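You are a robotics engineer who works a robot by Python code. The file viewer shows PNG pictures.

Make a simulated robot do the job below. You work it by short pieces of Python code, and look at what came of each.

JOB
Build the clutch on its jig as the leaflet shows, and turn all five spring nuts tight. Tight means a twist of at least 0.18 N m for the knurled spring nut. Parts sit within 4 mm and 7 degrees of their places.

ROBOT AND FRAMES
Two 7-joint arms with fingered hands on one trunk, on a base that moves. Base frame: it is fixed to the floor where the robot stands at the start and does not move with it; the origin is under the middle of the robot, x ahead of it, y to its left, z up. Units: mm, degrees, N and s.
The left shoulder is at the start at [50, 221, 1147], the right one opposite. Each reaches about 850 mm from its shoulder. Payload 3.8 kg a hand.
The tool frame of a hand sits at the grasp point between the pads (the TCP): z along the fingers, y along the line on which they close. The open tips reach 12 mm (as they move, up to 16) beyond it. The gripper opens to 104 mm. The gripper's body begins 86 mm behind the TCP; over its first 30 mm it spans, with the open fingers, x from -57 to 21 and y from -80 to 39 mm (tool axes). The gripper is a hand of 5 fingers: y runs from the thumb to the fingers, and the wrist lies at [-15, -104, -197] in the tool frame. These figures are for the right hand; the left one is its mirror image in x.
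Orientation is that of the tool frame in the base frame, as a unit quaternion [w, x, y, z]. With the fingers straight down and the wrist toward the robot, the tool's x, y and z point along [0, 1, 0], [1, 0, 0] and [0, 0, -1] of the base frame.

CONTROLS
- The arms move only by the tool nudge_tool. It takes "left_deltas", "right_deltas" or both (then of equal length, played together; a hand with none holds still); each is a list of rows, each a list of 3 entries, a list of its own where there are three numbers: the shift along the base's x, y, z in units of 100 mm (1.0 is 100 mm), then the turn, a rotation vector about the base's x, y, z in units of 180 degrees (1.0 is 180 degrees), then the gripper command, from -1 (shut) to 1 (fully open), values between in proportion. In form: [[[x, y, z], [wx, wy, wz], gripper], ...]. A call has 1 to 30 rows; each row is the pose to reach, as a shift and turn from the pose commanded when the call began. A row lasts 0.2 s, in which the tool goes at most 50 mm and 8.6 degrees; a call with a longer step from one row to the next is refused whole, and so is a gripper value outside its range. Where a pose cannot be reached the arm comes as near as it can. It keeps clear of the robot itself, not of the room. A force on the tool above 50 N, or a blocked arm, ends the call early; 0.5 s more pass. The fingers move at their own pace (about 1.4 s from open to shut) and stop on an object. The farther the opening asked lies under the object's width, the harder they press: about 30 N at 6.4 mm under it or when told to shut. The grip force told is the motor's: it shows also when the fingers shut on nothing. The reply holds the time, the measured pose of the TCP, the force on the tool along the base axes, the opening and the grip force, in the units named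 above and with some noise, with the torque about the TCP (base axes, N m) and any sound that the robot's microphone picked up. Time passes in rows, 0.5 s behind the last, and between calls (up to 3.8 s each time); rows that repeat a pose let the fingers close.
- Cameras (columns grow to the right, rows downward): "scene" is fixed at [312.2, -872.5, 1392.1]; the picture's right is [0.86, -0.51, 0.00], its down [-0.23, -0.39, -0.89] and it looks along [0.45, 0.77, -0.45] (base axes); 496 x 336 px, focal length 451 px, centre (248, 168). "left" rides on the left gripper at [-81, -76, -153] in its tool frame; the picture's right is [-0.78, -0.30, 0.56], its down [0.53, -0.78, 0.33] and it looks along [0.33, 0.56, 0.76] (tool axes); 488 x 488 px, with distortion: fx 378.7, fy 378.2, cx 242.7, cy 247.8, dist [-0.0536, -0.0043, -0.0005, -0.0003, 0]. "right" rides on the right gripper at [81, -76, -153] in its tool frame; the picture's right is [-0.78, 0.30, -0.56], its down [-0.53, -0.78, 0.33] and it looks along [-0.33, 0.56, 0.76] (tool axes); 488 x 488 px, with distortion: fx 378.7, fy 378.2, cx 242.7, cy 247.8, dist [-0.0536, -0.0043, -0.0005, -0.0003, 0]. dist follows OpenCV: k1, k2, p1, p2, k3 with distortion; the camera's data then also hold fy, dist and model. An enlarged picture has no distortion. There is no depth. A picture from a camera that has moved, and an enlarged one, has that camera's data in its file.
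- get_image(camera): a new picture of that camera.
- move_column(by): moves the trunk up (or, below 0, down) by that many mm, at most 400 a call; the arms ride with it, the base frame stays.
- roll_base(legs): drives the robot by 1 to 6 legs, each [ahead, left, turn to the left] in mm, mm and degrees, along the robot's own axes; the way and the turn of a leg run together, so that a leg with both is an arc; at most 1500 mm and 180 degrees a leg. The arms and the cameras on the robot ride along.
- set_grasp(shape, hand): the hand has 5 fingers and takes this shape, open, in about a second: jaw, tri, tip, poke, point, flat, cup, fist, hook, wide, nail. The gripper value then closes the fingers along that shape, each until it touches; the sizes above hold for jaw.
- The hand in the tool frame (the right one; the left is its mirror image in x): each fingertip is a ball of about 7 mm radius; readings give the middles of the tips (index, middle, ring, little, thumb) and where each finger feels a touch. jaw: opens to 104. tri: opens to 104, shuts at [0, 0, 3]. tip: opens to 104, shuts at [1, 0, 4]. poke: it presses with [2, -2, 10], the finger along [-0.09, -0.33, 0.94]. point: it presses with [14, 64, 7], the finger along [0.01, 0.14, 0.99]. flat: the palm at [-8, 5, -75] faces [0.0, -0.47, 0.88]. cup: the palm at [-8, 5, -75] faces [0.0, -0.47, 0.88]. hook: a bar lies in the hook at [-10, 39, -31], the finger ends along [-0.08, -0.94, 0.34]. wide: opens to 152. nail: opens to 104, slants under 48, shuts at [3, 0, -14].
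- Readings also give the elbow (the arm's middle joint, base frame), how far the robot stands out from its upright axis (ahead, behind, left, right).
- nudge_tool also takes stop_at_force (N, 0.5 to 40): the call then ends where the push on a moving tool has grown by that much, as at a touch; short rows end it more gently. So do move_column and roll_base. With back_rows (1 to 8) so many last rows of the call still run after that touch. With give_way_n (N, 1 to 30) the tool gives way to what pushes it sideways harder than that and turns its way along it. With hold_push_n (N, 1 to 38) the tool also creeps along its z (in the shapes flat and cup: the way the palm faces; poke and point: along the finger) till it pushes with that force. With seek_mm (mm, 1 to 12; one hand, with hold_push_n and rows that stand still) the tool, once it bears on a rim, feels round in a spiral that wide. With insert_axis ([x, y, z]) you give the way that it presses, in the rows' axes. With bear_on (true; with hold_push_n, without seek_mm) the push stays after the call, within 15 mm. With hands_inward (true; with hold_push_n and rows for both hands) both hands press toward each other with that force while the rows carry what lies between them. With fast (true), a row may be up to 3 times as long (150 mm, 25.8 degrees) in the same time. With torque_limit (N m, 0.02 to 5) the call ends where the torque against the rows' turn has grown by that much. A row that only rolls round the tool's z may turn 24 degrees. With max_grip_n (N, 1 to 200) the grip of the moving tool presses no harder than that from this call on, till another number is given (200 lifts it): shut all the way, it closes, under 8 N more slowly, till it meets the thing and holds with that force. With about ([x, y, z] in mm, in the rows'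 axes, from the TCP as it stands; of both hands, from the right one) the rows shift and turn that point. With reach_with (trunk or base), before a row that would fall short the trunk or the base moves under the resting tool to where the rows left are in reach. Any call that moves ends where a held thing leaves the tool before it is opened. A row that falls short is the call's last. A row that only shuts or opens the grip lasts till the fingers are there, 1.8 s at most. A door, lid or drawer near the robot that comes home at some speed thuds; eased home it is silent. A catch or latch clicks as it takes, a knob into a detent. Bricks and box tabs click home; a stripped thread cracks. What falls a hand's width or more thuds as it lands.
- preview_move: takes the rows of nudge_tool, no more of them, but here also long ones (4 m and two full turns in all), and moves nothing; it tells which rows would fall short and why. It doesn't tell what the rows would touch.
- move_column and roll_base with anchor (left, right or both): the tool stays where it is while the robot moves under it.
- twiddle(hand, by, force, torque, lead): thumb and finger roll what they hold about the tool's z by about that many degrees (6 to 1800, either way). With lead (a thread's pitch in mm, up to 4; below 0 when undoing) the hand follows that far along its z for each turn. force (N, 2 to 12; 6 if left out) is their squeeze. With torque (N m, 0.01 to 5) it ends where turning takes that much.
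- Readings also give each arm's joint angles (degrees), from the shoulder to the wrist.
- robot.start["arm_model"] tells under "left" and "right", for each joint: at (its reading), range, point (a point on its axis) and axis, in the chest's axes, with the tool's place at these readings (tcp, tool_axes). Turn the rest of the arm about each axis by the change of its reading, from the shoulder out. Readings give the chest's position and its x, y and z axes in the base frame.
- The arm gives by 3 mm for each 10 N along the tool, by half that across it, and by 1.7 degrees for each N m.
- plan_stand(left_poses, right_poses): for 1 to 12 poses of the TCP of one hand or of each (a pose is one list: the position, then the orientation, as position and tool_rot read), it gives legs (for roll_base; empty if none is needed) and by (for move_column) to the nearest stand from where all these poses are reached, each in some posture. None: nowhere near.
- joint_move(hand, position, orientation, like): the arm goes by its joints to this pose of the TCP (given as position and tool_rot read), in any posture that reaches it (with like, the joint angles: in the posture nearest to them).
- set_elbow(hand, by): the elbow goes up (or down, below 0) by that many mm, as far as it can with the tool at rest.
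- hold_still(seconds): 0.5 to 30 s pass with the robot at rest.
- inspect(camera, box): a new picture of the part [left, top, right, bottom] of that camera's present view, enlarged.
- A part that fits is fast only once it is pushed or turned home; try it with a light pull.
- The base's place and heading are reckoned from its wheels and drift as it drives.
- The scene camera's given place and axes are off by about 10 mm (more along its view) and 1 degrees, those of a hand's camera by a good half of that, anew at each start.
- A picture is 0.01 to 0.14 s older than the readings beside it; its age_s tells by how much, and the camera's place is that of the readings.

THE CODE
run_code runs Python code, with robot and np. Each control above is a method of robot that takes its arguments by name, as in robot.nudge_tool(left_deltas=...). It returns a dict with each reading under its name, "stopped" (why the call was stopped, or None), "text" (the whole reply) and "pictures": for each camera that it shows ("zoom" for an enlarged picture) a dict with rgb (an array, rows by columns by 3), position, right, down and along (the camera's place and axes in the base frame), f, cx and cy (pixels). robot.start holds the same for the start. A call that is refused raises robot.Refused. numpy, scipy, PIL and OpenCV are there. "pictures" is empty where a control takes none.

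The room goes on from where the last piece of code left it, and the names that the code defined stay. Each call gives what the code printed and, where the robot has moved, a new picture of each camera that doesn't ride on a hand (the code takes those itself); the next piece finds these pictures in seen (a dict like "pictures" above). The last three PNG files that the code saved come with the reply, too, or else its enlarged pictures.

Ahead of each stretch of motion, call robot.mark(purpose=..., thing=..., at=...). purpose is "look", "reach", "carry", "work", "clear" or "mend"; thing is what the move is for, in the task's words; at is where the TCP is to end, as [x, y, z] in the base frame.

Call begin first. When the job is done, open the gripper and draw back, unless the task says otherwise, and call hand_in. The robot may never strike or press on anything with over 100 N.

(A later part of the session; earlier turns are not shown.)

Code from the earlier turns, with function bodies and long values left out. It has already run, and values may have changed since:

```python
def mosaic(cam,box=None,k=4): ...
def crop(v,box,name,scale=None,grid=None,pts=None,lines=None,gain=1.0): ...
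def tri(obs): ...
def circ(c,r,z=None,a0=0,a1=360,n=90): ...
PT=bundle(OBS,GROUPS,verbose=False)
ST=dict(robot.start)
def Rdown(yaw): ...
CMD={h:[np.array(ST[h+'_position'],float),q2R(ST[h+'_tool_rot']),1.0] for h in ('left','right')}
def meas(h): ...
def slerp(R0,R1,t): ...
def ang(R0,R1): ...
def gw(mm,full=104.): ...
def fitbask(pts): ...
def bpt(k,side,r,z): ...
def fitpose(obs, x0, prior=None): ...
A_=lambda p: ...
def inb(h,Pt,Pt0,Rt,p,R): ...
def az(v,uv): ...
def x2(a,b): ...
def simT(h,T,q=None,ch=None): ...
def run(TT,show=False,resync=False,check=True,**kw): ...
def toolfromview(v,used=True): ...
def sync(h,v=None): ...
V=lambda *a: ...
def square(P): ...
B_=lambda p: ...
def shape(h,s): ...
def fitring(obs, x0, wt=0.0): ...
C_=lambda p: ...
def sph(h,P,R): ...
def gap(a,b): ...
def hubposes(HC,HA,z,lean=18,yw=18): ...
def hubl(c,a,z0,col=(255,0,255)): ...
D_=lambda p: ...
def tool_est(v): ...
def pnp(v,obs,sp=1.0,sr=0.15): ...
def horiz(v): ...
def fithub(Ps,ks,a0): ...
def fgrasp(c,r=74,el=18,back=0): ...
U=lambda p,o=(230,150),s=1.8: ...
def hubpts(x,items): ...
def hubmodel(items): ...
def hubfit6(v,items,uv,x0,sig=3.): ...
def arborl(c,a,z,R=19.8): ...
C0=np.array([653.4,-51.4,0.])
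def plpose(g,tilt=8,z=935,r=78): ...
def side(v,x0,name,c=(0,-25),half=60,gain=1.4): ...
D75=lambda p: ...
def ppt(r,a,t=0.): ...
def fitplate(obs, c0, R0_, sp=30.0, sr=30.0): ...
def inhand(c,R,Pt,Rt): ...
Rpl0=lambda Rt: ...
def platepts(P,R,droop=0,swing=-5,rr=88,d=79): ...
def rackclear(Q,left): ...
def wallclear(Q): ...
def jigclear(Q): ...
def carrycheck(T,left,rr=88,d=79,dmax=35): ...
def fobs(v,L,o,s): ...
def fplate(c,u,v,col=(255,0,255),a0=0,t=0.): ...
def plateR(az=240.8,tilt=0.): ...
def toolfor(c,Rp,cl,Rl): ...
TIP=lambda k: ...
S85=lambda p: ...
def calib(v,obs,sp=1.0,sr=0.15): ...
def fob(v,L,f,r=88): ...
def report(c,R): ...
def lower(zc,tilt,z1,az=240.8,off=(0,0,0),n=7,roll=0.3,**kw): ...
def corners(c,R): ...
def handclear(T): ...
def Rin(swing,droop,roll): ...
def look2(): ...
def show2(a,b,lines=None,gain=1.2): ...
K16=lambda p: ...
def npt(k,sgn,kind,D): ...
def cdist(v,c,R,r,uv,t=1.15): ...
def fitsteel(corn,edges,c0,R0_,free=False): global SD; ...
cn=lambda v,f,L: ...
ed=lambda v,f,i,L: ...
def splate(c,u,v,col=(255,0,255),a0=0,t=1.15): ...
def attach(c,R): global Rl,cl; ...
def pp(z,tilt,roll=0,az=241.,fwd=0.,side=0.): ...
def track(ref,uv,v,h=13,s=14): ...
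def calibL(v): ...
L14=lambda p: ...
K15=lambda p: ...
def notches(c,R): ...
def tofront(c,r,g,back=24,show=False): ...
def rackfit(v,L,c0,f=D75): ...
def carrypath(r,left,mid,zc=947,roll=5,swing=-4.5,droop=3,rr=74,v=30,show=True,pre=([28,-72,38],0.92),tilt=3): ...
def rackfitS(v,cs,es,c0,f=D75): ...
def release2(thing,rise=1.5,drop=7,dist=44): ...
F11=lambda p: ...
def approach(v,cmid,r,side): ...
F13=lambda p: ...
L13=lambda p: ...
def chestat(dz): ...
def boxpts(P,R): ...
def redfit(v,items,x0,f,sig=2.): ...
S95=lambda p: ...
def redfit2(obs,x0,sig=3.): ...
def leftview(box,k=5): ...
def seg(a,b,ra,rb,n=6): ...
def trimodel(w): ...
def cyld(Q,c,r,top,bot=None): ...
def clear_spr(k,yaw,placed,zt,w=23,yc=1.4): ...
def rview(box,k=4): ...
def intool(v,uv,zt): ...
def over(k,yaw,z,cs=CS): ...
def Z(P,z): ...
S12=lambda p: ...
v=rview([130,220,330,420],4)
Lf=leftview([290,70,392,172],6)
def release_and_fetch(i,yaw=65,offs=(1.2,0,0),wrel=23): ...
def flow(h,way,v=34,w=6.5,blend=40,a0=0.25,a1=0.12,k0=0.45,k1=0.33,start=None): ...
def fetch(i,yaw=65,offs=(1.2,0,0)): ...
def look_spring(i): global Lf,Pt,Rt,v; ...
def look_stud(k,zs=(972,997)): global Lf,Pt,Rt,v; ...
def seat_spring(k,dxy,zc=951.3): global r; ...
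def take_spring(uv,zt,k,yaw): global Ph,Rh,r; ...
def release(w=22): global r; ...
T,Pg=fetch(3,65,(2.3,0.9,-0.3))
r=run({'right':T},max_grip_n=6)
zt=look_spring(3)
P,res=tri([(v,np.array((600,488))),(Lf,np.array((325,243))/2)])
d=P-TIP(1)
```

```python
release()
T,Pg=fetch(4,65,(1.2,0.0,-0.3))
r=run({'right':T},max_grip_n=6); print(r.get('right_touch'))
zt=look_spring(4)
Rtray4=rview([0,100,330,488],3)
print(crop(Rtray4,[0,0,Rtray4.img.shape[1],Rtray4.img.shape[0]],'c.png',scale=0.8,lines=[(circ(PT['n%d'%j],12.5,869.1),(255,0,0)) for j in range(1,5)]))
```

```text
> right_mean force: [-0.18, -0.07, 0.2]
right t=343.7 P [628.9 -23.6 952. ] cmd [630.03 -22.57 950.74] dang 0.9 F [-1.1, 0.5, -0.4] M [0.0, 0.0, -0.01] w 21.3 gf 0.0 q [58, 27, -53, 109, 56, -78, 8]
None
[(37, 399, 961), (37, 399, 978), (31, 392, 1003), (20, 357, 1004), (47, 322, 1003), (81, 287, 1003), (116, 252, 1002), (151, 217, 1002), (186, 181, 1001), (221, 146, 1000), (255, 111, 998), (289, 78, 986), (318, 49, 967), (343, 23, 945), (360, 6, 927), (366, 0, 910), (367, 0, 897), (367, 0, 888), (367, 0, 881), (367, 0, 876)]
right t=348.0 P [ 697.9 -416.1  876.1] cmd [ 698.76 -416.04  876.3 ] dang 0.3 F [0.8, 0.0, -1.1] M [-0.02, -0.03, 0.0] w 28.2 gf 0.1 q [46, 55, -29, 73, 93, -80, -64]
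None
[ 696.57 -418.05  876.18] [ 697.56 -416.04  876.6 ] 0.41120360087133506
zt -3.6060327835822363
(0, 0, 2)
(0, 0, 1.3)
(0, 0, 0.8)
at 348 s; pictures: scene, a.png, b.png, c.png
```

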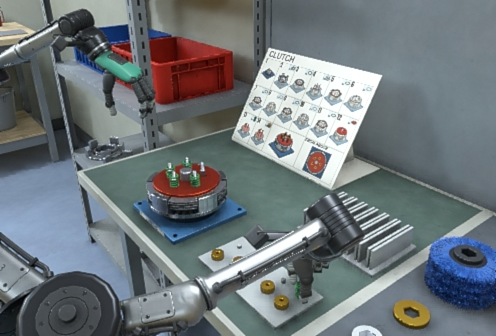

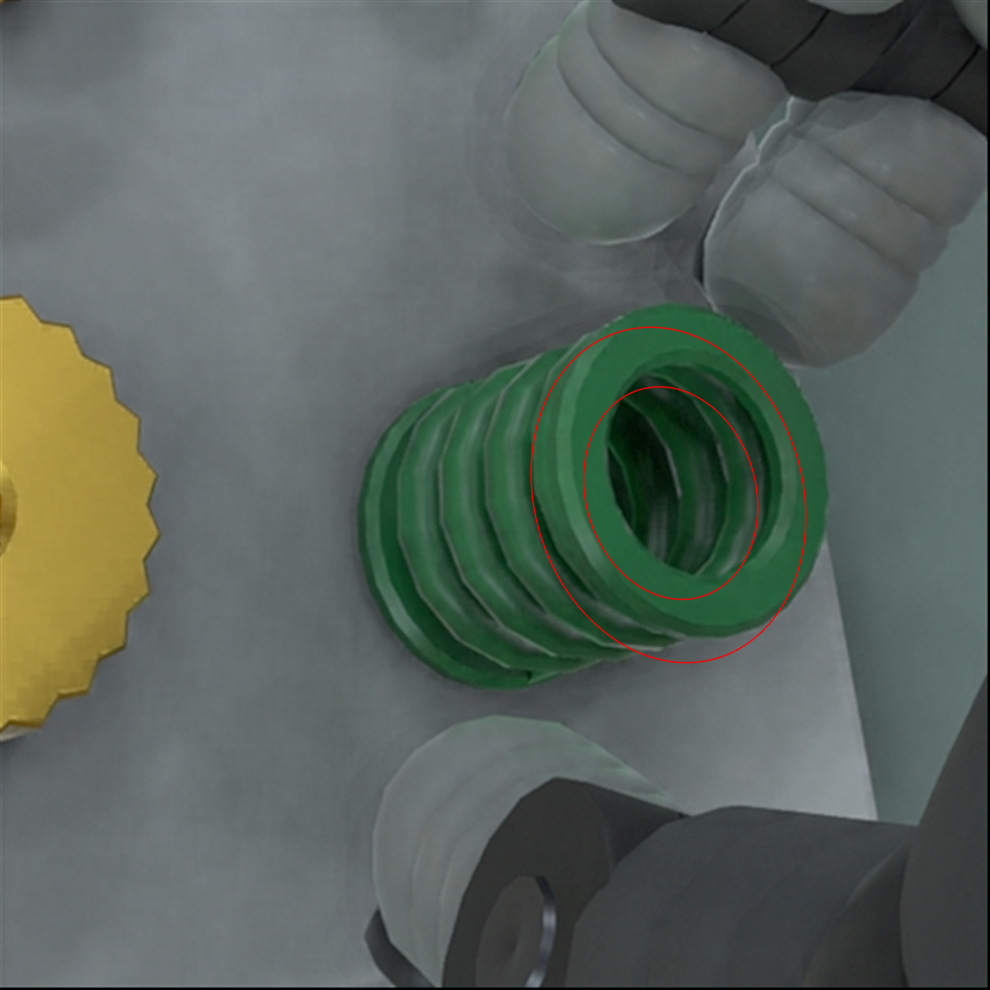

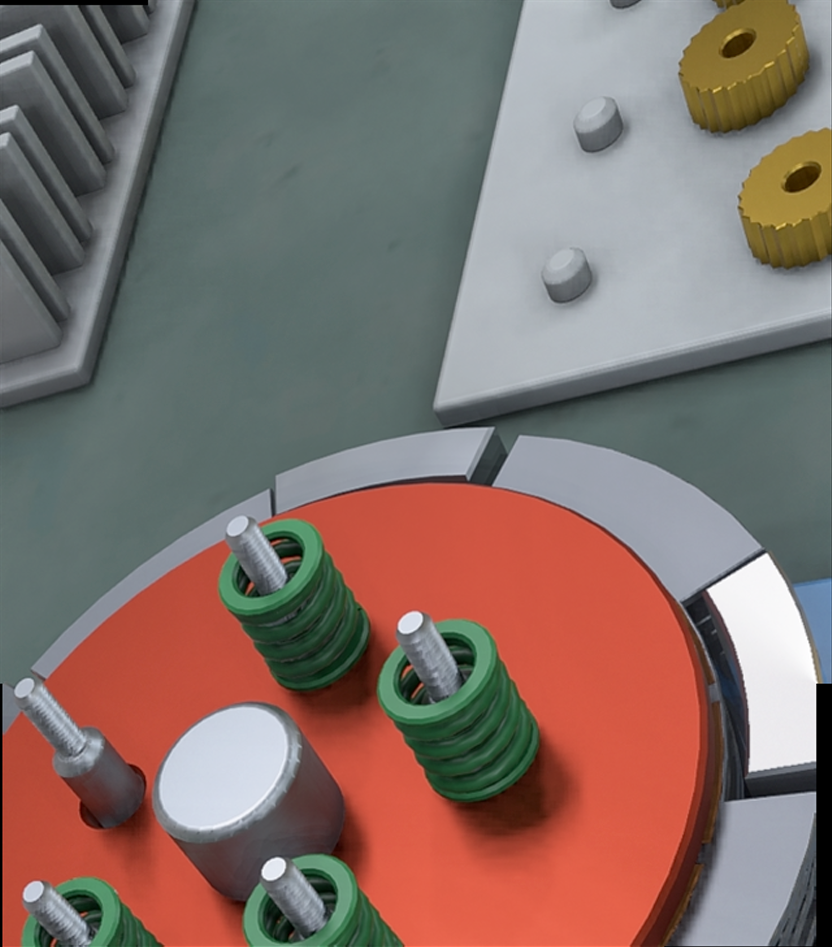

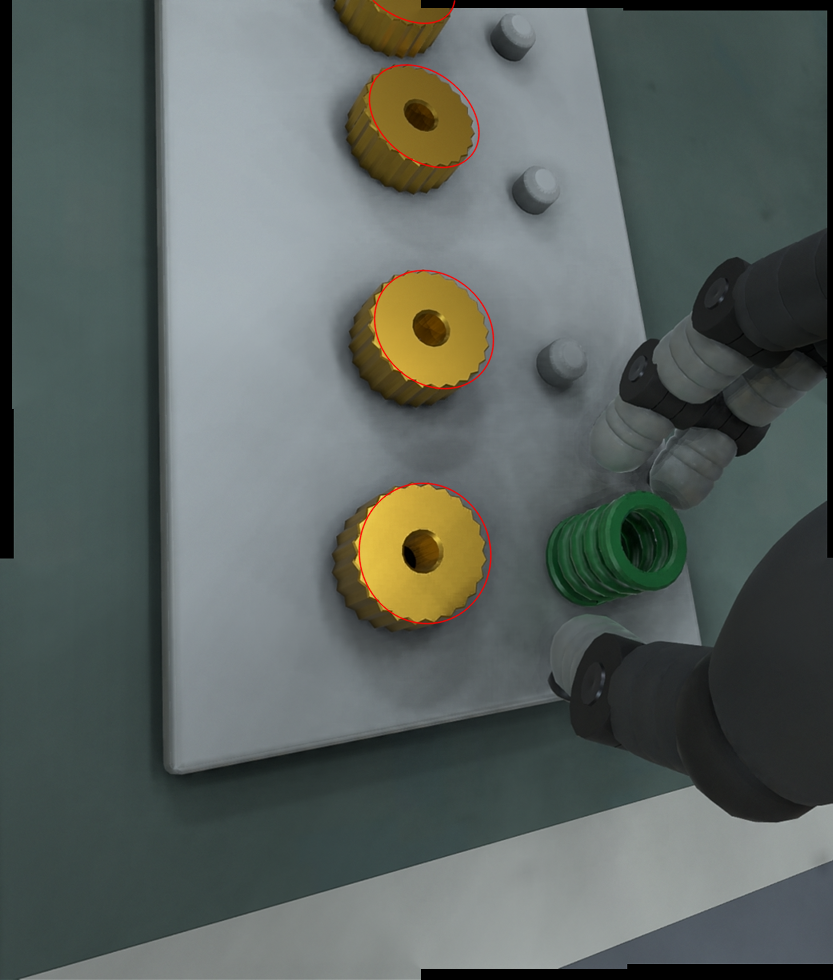

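```python
for n,p,z in[('n2',(421,116),869.1),('n3',(431,328),869.1),('n4',(422,552),869.1),('s4',(651,539),879.8)]:
    print(n,Rtray4.onz(np.array(p)/0.8,z),PT[n])
take_spring((694,470),zt,4,67)
```

```text
n2 [ 654.31 -326.27  869.1 ] [ 655.34 -325.69  868.43]
n3 [ 657.32 -375.5   869.1 ] [ 658.31 -375.31  868.43]
n4 [ 656.26 -419.48  869.1 ] [ 657.24 -419.28  868.41]
s4 [ 699.25 -416.81  879.8 ] [ 697.48 -416.22  879.81]
shift [-0.11  0.6   0.21]
  > right_mean force: [1.04, 1.29, 0.56]
  > right_touch: [[4.8, 6.1, 4.2], [-6.0, 5.4, 4.6], -, -, [-0.7, -12.8, 3.0]]
right t=350.7 P [ 698.5 -414.1  877.5] cmd [ 698.65 -415.44  876.51] dang 0.4 F [1.1, 1.3, 0.4] M [0.0, -0.05, 0.02] w 9.6 gf 4.4 q [46, 55, -29, 73, 93, -80, -64]
[[4.8, 6.1, 4.2], [-6.0, 5.4, 4.6], None, None, [-0.7, -12.8, 3.0]]
Traceback (most recent call last):
  File "code236", line 3, in <module>
    take_spring((694,470),zt,4,67)
    ~~~~~~~~~~~^^^^^^^^^^^^^^^^^^^
  File "code230", line 8, in take_spring
    assert 11.5<ST['right_width']<16.5 and ST['right_grasp_force']>3.5 and t[0] and t[1] and t[4]
           ^^^^^^^^^^^^^^^^^^^^^^^^^^^^^^^^^^^^^^^^^^^^^^^^^^^^^^^^^^^^^^^^^^^^^^^^^^^^^^^^^^^^^^
AssertionError
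at 351 s; pictures: scene
```

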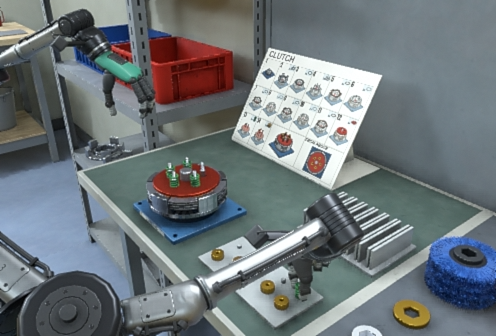

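```python
print(ST['right_fingertips'])
zt=look_spring(4)
```

```text
[[8.9, 9.4, 4.0], [-9.0, 8.7, 4.1], [-24.4, -7.0, -62.5], [-35.8, -6.0, -67.7], [0.1, -19.4, 3.2]]
[ 698.71 -414.94  876.56] [ 697.56 -416.04  876.6 ] 0.38051154126518305
zt -2.943322590436537
(0, 0, 2)
(0, 0, 1.3)
at 351 s; pictures: a.png, b.png
```

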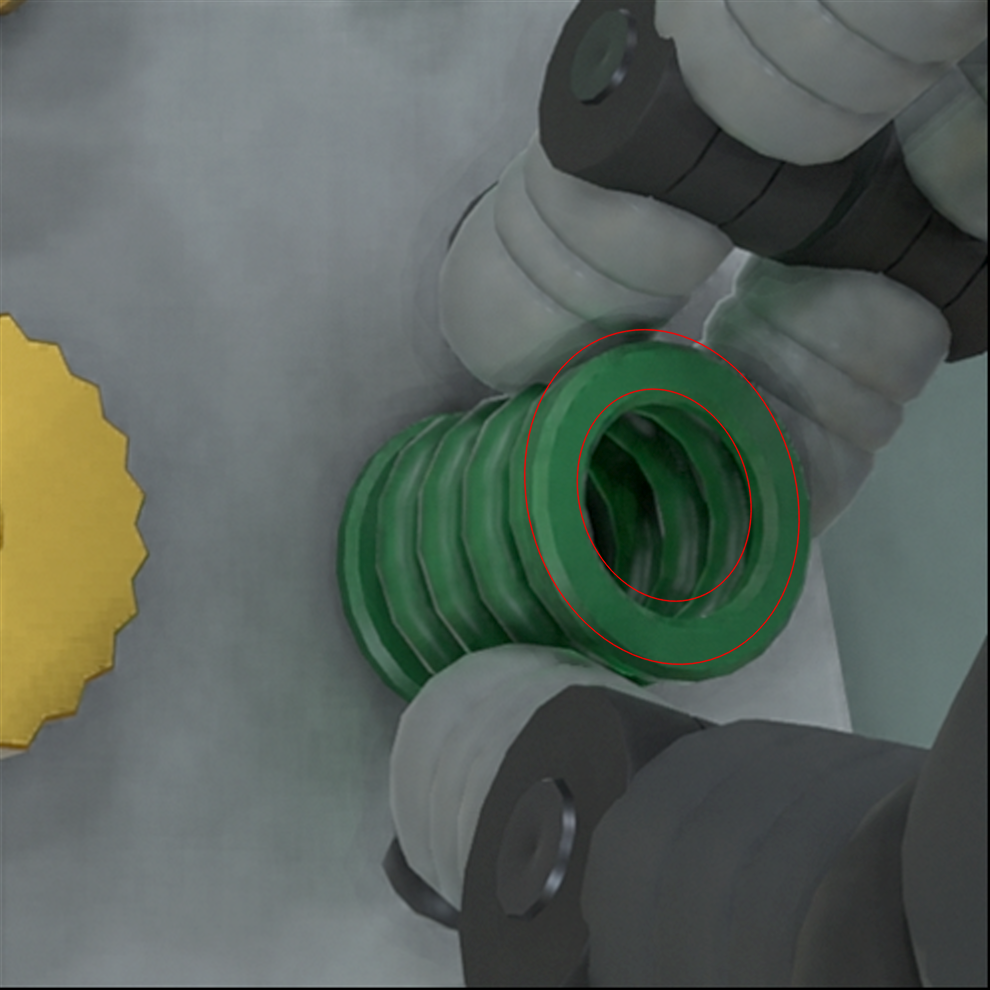

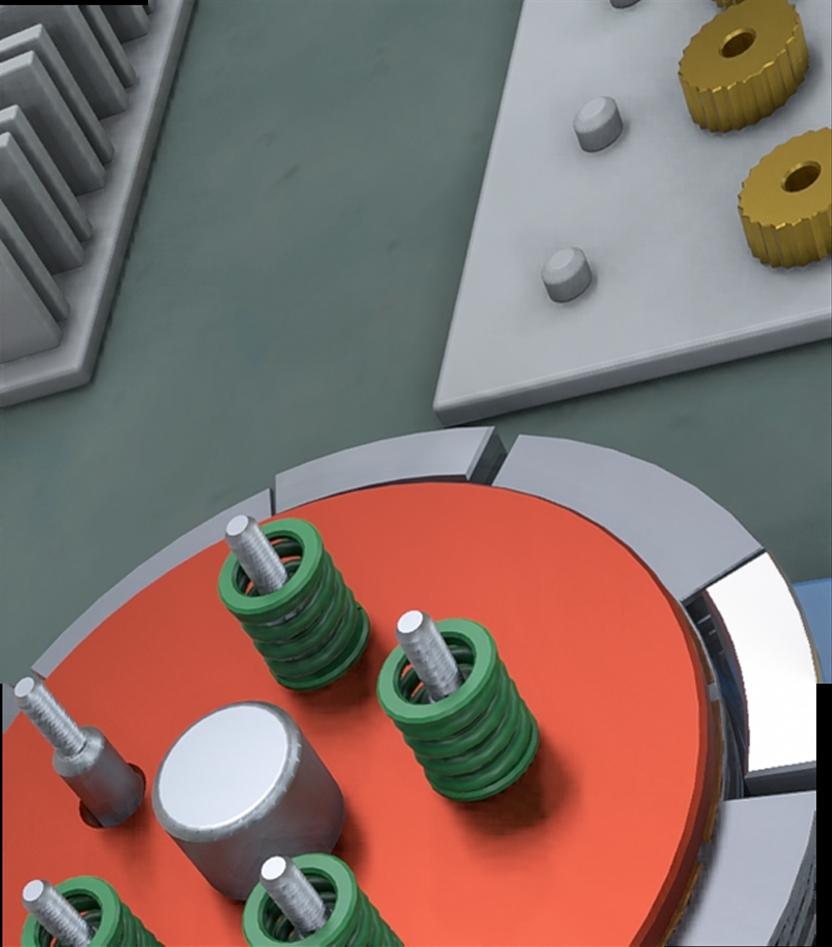

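```python
k=4
Ph,Rh=over(k,67,992,cs=(0.3,-1.6))
robot.mark(purpose='carry',thing='spring',at=[float(Ph[0]),float(Ph[1]),951.])
P0,R0,_=CMD['right']; u=(Ph-P0); u[2]=0; u/=np.linalg.norm(u)
T=flow('right',[(Z(P0,925),None,None),(Z(P0+u*110,1002),slerp(R0,Rh,0.25),None),(Z(Ph-u*12,1004),slerp(R0,Rh,0.97),None),(Ph,Rh,None)],v=34,w=6,blend=[25,60,10],a1=0.2,k1=0.5)
r=run({'right':T+[T[-1]]}); print(r.get('right_touch'))
look_stud(k,(973.5,996))
```

```text
> right_touch: [[4.7, 5.4, 4.2], [-5.9, 3.6, 4.3], -, -, [0.4, -12.8, 2.9]]
right t=354.4 P [690.  -56.  994.7] cmd [691.61 -57.3  992.  ] dang 0.6 F [0.7, -1.4, -0.9] M [0.0, 0.02, -0.01] w 9.7 gf 4.1 q [66, 24, -47, 92, 71, -81, -15]
[[4.7, 5.4, 4.2], [-5.9, 3.6, 4.3], None, None, [0.4, -12.8, 2.9]]
[690.11 -57.01 992.11] [691.61 -57.3  992.  ] 0.5253130084158621
(0, 0, 1.0)
(0, 0, 2)
at 354 s; pictures: scene, a.png, b.png
```

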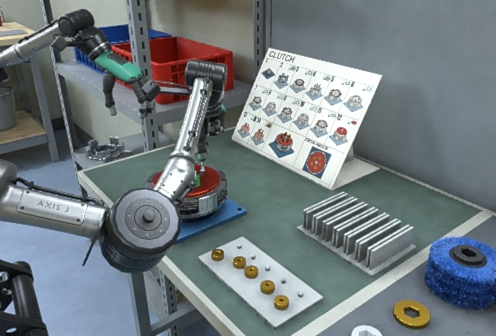

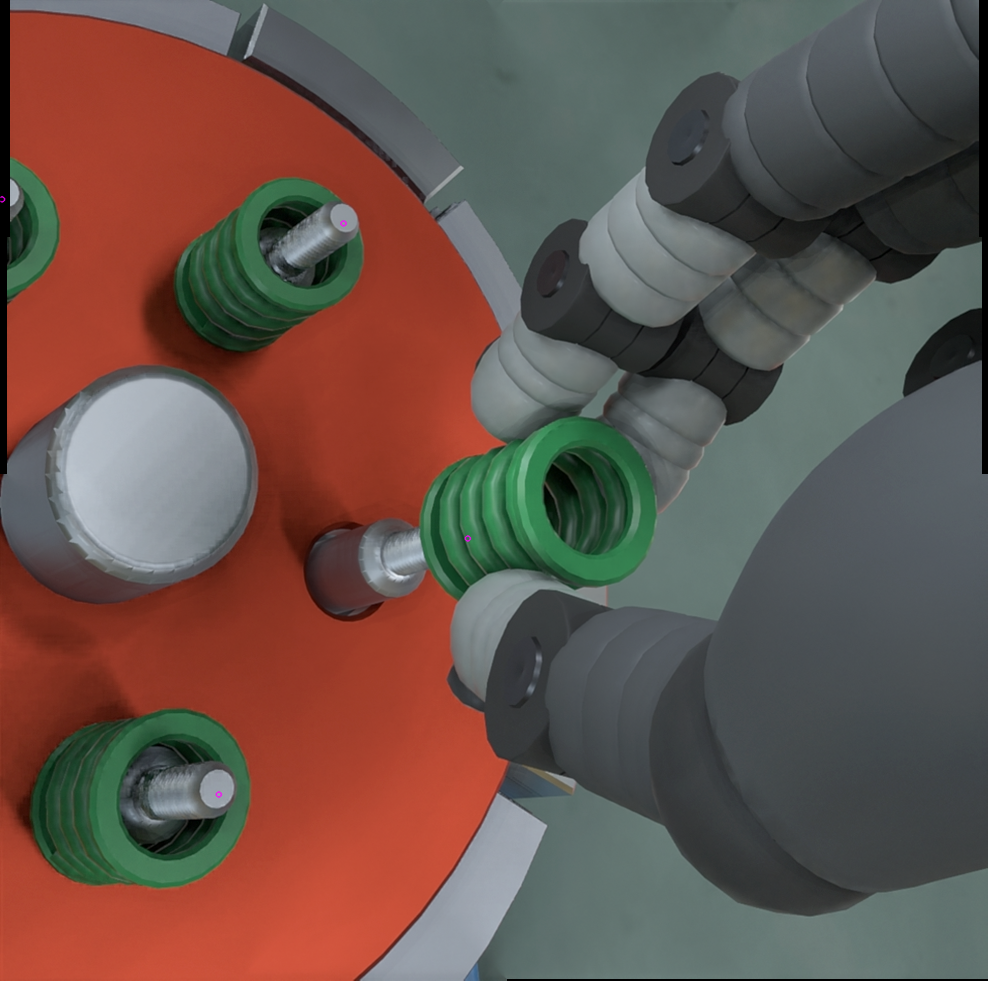

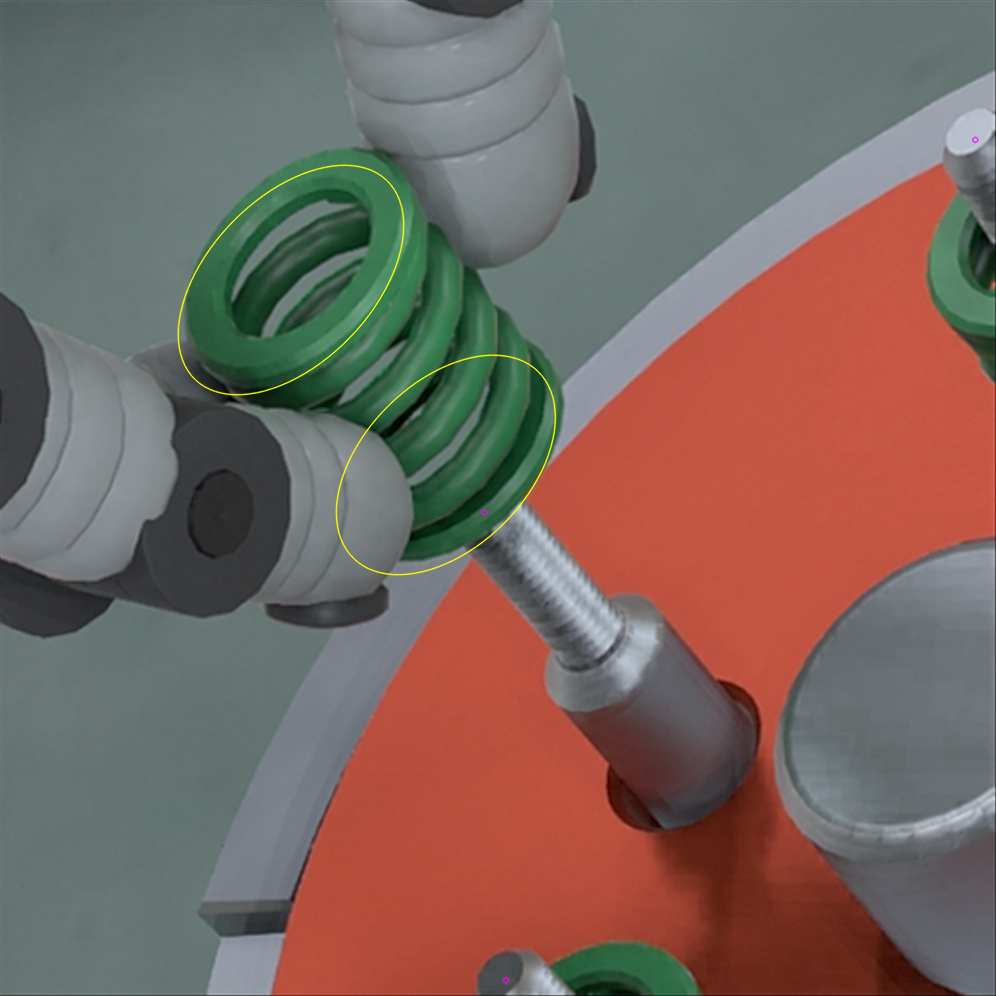

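```python
Rfull5=rview([0,150,300,460],4)
calib(v,[(TIP(0),np.array((344,217))),(TIP(3),np.array((217,788))),(Z(C0,951.7),np.array((157,469))),(Z(TIP(4),947.3),np.array((392,558)))],sp=1.5,sr=0.4)
P,res=tri([(v,np.array((589,500))),(Lf,np.array((302,263))/2)]); print(P-TIP(4),P[2],res)
d=P-TIP(4)
assert np.abs(d[:2]).max()<4
seat_spring(4,-d[:2]*0.9+[0.5,0.0],CMD['right'][0][2]-(P[2]-955))
```

```text
cam [-0.5  -0.75 -0.76 -0.13 -0.3   0.35] [0.17 0.12 0.88 0.32]
[-1.26 -0.9  29.19] 996.4888702130979 [0.07 0.07]
  > right_touch: [[5.0, 6.0, 3.7], [-5.9, 4.2, 3.9], -, -, [-0.6, -12.7, 3.5]]
  > stopped in row 11 (right hand): the force on the tool changed by as much as was asked; the commanded pose now lies on the row's line, as far along as the tool got
STOPPED: stopped in row 11 (right hand): the force on the tool changed by as much as was asked; the commanded pose now lies on the row's line, as far along as the tool got
right t=357.6 P [690.4 -56.6 952.1] cmd [690.4 -56.6 952.1] dang 0.0 F [0.4, 0.6, 1.1] M [0.0, -0.03, 0.02] w 11.1 gf 5.7 q [62, 25, -48, 92, 68, -77, -17]
[[5.0, 6.0, 3.7], [-5.9, 4.2, 3.9], None, None, [-0.6, -12.7, 3.5]]
[691.13 -56.55 952.37] [691.61 -57.3  992.  ] 0.5258860893426536
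(0, 0, 1.0)
(0, 0, 2)
at 358 s; pictures: scene, a.png, b.png
```

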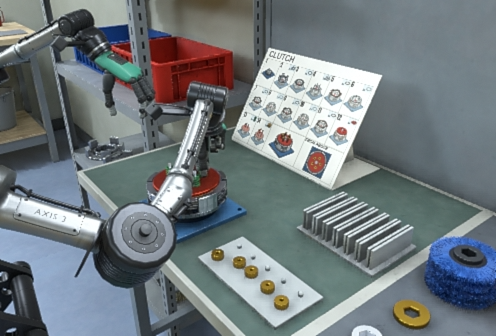

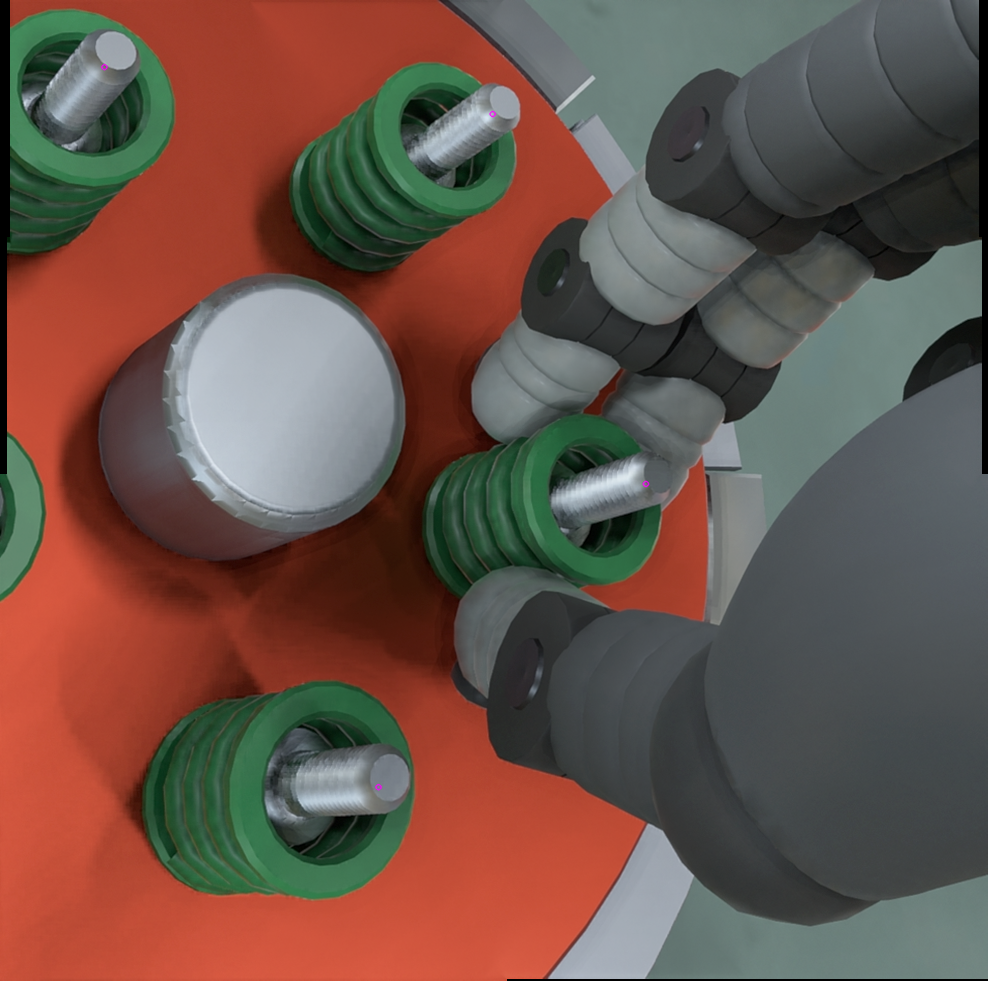

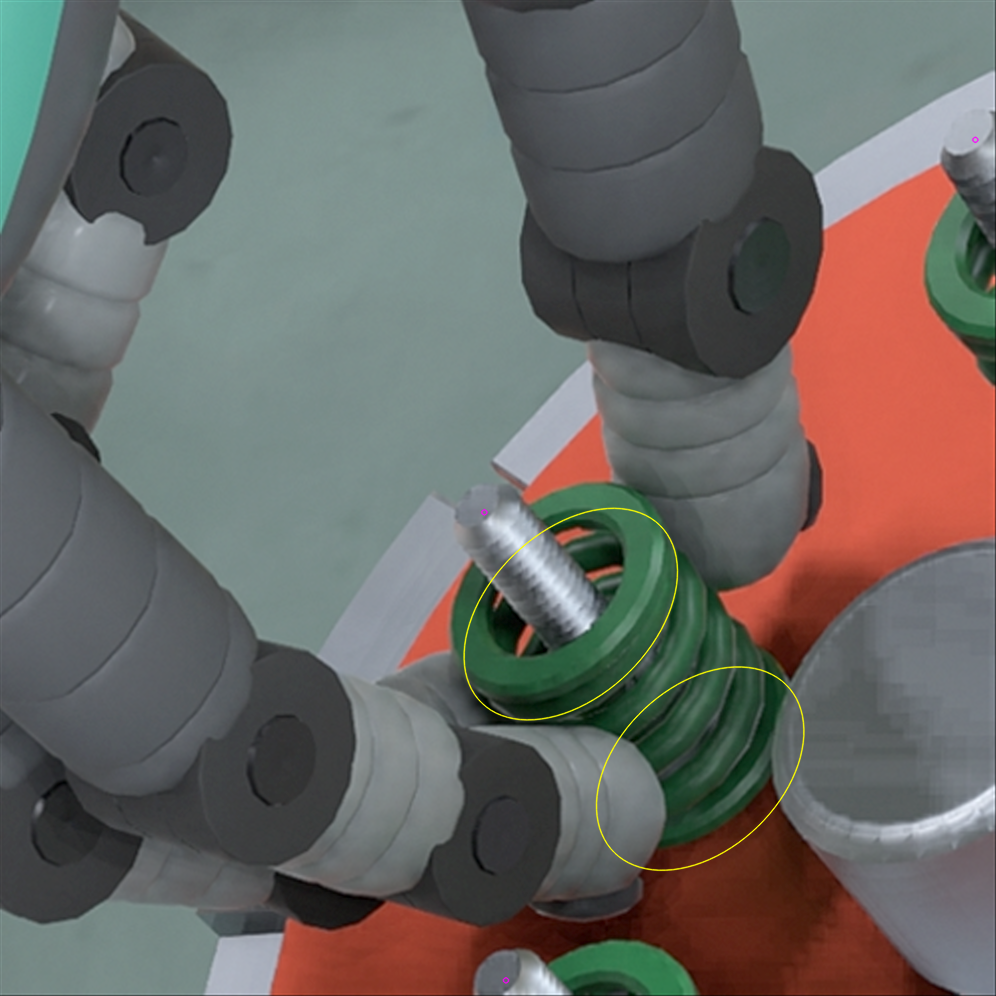

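```python
Ll=mosaic('scene',[230,95,380,190],6)
print(crop(Ll,[0,0,Ll.img.shape[1],Ll.img.shape[0]],'a.png',scale=1.1))
Rl_=rview([300,0,488,250],4)
print(crop(Rl_,[0,0,Rl_.img.shape[1],Rl_.img.shape[0]],'b.png',scale=1.0))
```

```text
(0, 0, 1.1)
(0, 0, 1.0)
at 358 s; pictures: a.png, b.png
```

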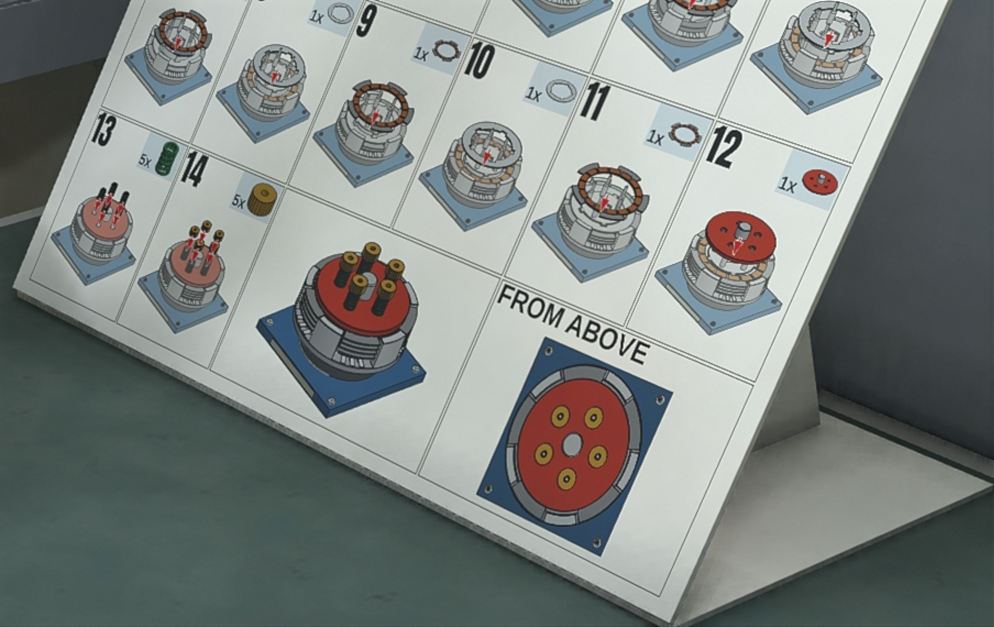

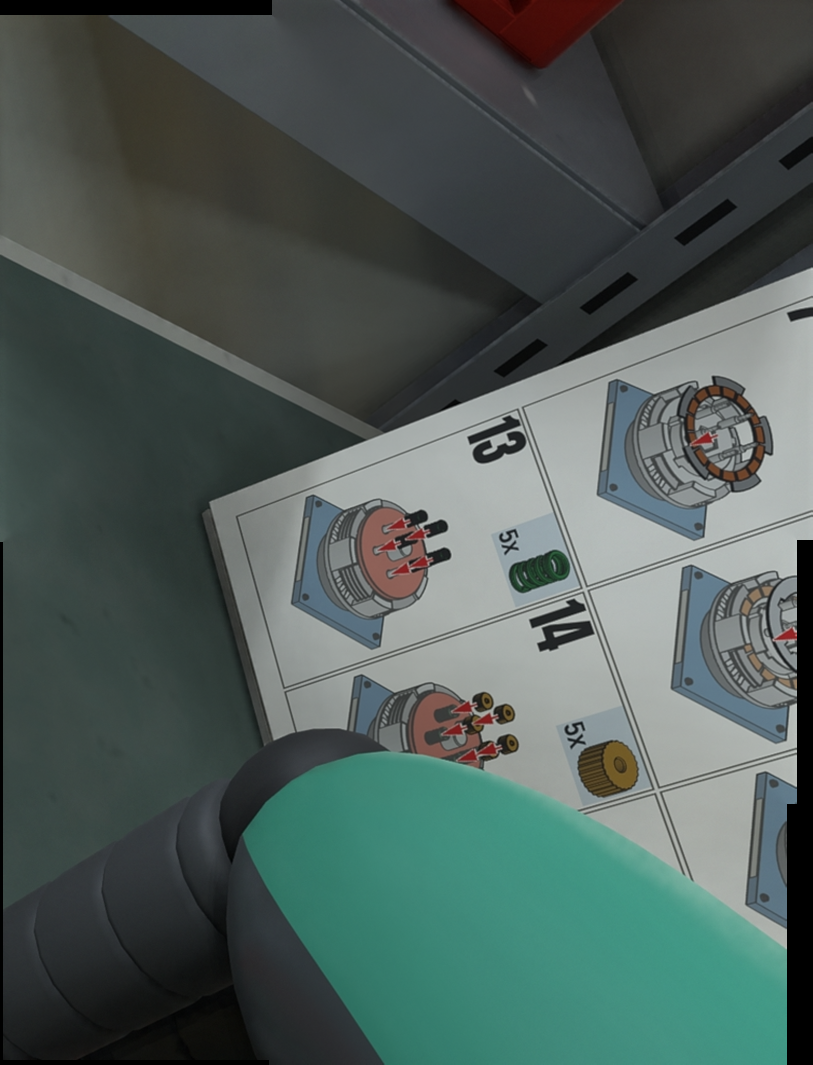

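```python
PT['n2']=np.array([654.1,-326.0,869.1]); PT['n3']=np.array([657.0,-375.3,869.1]); PT['n4']=np.array([656.0,-419.2,869.1])
release()
P0,R0,g0=CMD['right']; R=Rdown(43)
Pc=Z(PT['n0'],920)+[1.2,0,0]
robot.mark(purpose='reach',thing='spring nut',at=[float(PT['n0'][0]),float(PT['n0'][1]),870.])
mid=Pc+(P0-Pc)*0.25
T=flow('right',[(Z(P0,1005),None,None),(Z(mid,1000),slerp(R0,R,0.85),gw(45)),(Pc,R,gw(70))],v=36,w=6.5,blend=[16,50],a1=0.25,k1=0.45)
print([(int(np.hypot(*(p[:2]-C0[:2]))),int(np.hypot(*(p[:2]-Pc[:2]))),int(p[2])) for p,_,_ in T])
r=run({'right':T},max_grip_n=8)
shape('right','tip')
v=rview([0,100,488,488],3); Pt,Rt=tool_est(v); print(Pt)
print(crop(v,[0,0,v.img.shape[1],v.img.shape[0]],'a.png',lines=[(circ(PT['n%d'%j],12.5,869.1),(255,0,0)) for j in range(0,3)]))
Lf=leftview([250,0,488,220],4)
print(crop(Lf,[0,0,Lf.img.shape[1],Lf.img.shape[0]],'b.png',scale=1.0,gain=1.2,pts=[TIP(j) for j in range(5)]))
```

```text
> right_mean force: [-0.02, -0.04, 0.48]
right t=359.2 P [690.5 -56.6 951.6] cmd [690.4 -56.6 952.1] dang 0.1 F [0.5, 0.4, 0.6] M [-0.02, -0.02, 0.02] w 21.6 gf 0.1 q [62, 25, -48, 92, 68, -77, -17]
None
[(37, 201, 963), (37, 201, 980), (36, 193, 1003), (51, 158, 1003), (80, 123, 1002), (112, 88, 1000), (144, 54, 989), (169, 29, 966), (183, 15, 943), (192, 5, 929), (198, 0, 920)]
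right t=361.9 P [ 627.4 -251.1  921. ] cmd [ 626.4 -247.6  920. ] dang 0.2 F [0.2, 0.0, 0.4] M [-0.02, 0.0, -0.01] w 70.1 gf 0.0 q [35, 61, -30, 119, 70, -66, -3]
right t=362.8 P [ 627.4 -250.8  921.1] cmd [ 626.4 -247.6  920. ] dang 0.1 F [0.2, -0.1, 0.2] M [0.02, 0.0, 0.01] w 99.4 gf 0.1 q [35, 61, -30, 119, 70, -66, -3]
[[-0.3, 58.2, 2.4], [-9.2, -3.2, -46.1], [-25.0, -8.4, -55.1], [-36.8, -7.6, -62.2], [0.3, -59.0, 2.0]]
[ 626.23 -250.94  920.63]
(0, 0, 0.6464124111182935)
(0, 0, 1.0)
at 363 s; pictures: scene, a.png, b.png
```

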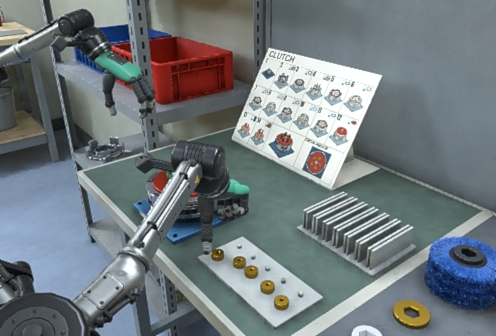

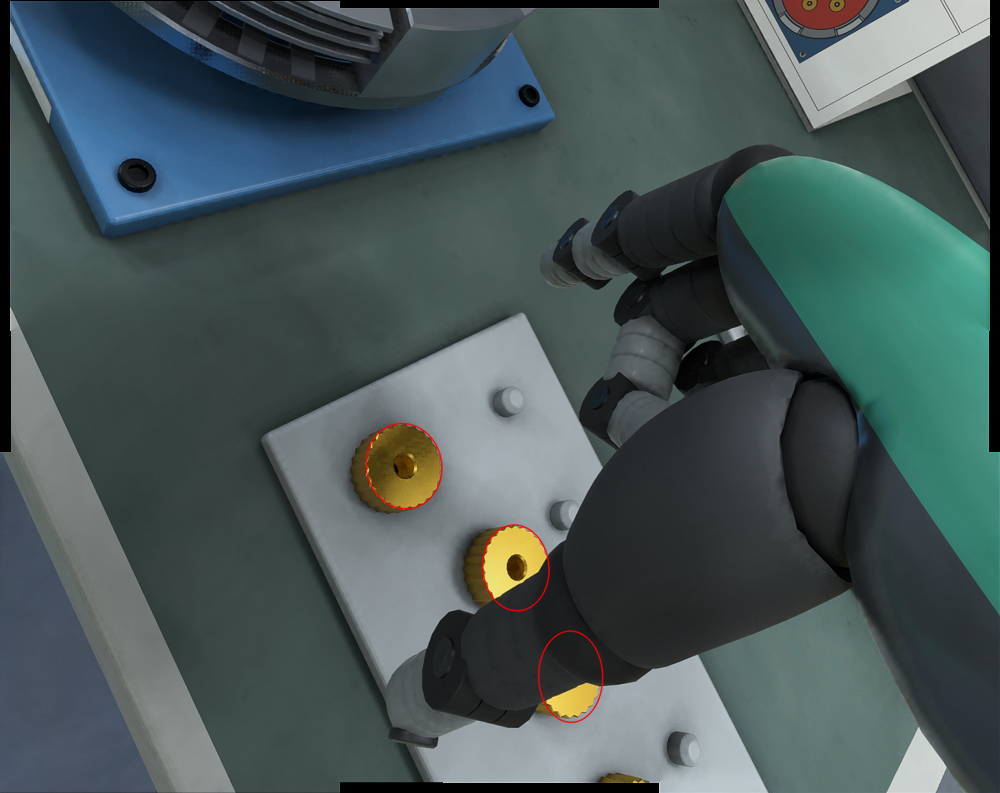

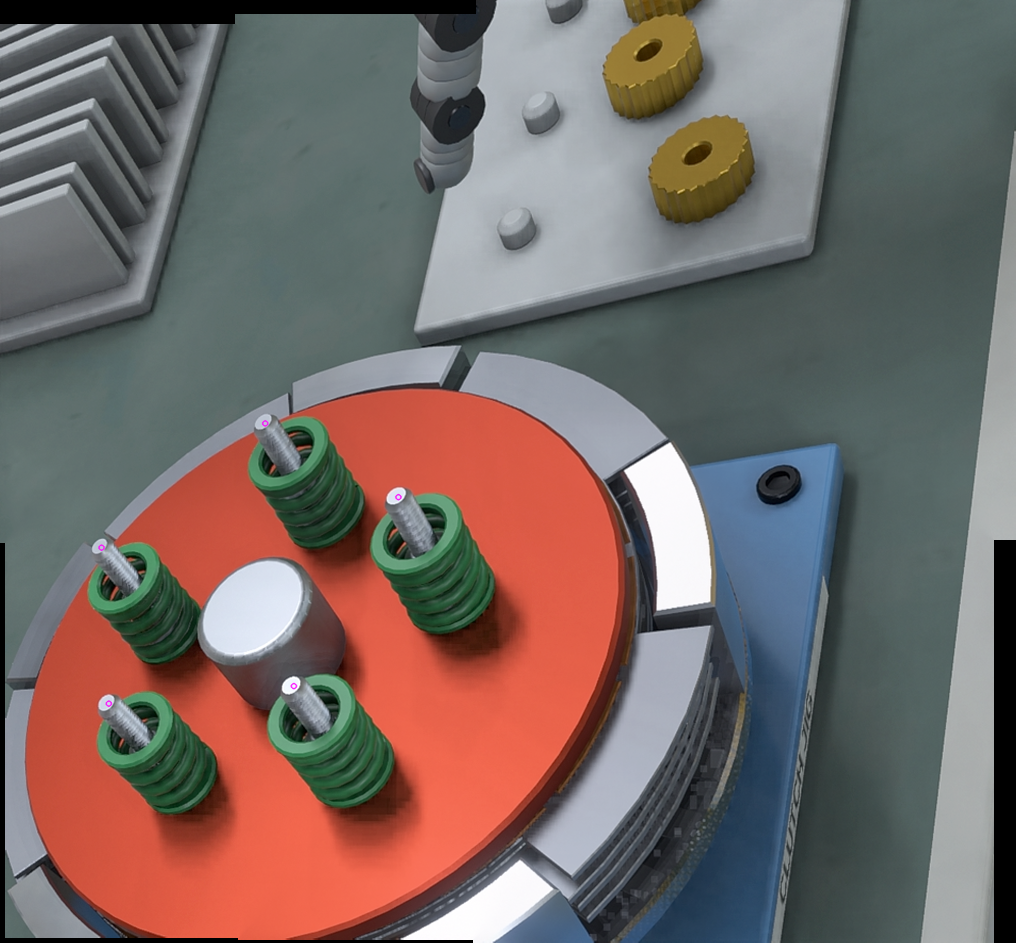

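```python
Pg=Z(PT['n0'],872.3); P0,R0,_=CMD['right']
T=flow('right',[(Z(Pg+[0.6,1.6,0],895),None,gw(44)),(Pg+[0.6,1.6,0],None,gw(37))],v=12,blend=8,a0=0.4,a1=0.2,k1=0.4)
print([(int(p[2]),round((g+1)*52)) for p,_,g in T])
r=run({'right':T},max_grip_n=8); print(ST['right_fingertips'],r.get('right_touch'))
def look_nut(i,left=True):
    global v,Pt,Rt,Lf
    v=rview([150,250,302,402],4); Pt,Rt=tool_est(v); print(Pt,Pg,ang(Rt,CMD['right'][1]))
    Pm,Rm=meas('right'); zt=-(869.1-(Pm[2]+Pt[2]+CMD['right'][0][2])/3); print('zt',zt)
    print(crop(v,[0,0,v.img.shape[1],v.img.shape[0]],'a.png',scale=1.6,gain=1.3,lines=[((Pt+Rt@np.array([0,0,zt]))+ (circ(np.zeros(3),rr,0))@Rt.T,(255,0,0)) for rr in(12.5,3.85)]))
    if left:
        Lf=leftview([375,0,457,82],6)
        print(crop(Lf,[0,0,Lf.img.shape[1],Lf.img.shape[0]],'b.png',scale=1.8,gain=1.3))
    return zt
zt=look_nut(0)
```

```text
[(914, 90), (905, 69), (894, 47), (885, 41), (879, 39), (875, 38), (872, 37)]
right t=364.7 P [ 628.1 -245.8  873.5] cmd [ 625.8 -246.   872.3] dang 0.2 F [-0.5, -0.7, 0.5] M [0.01, -0.01, -0.02] w 37.6 gf 0.0 q [31, 60, -32, 116, 66, -61, -4]
[[-0.1, 24.4, 3.0], [-8.7, -3.0, -48.3], [-24.8, -6.8, -55.9], [-36.8, -7.6, -62.2], [0.2, -26.4, 3.2]] None
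[ 627.79 -246.79  872.13] [ 625.2 -247.6  872.3] 0.0909160766420671
zt 3.544533207836139
(0, 0, 1.6)
(0, 0, 1.8)
at 365 s; pictures: scene, a.png, b.png
```

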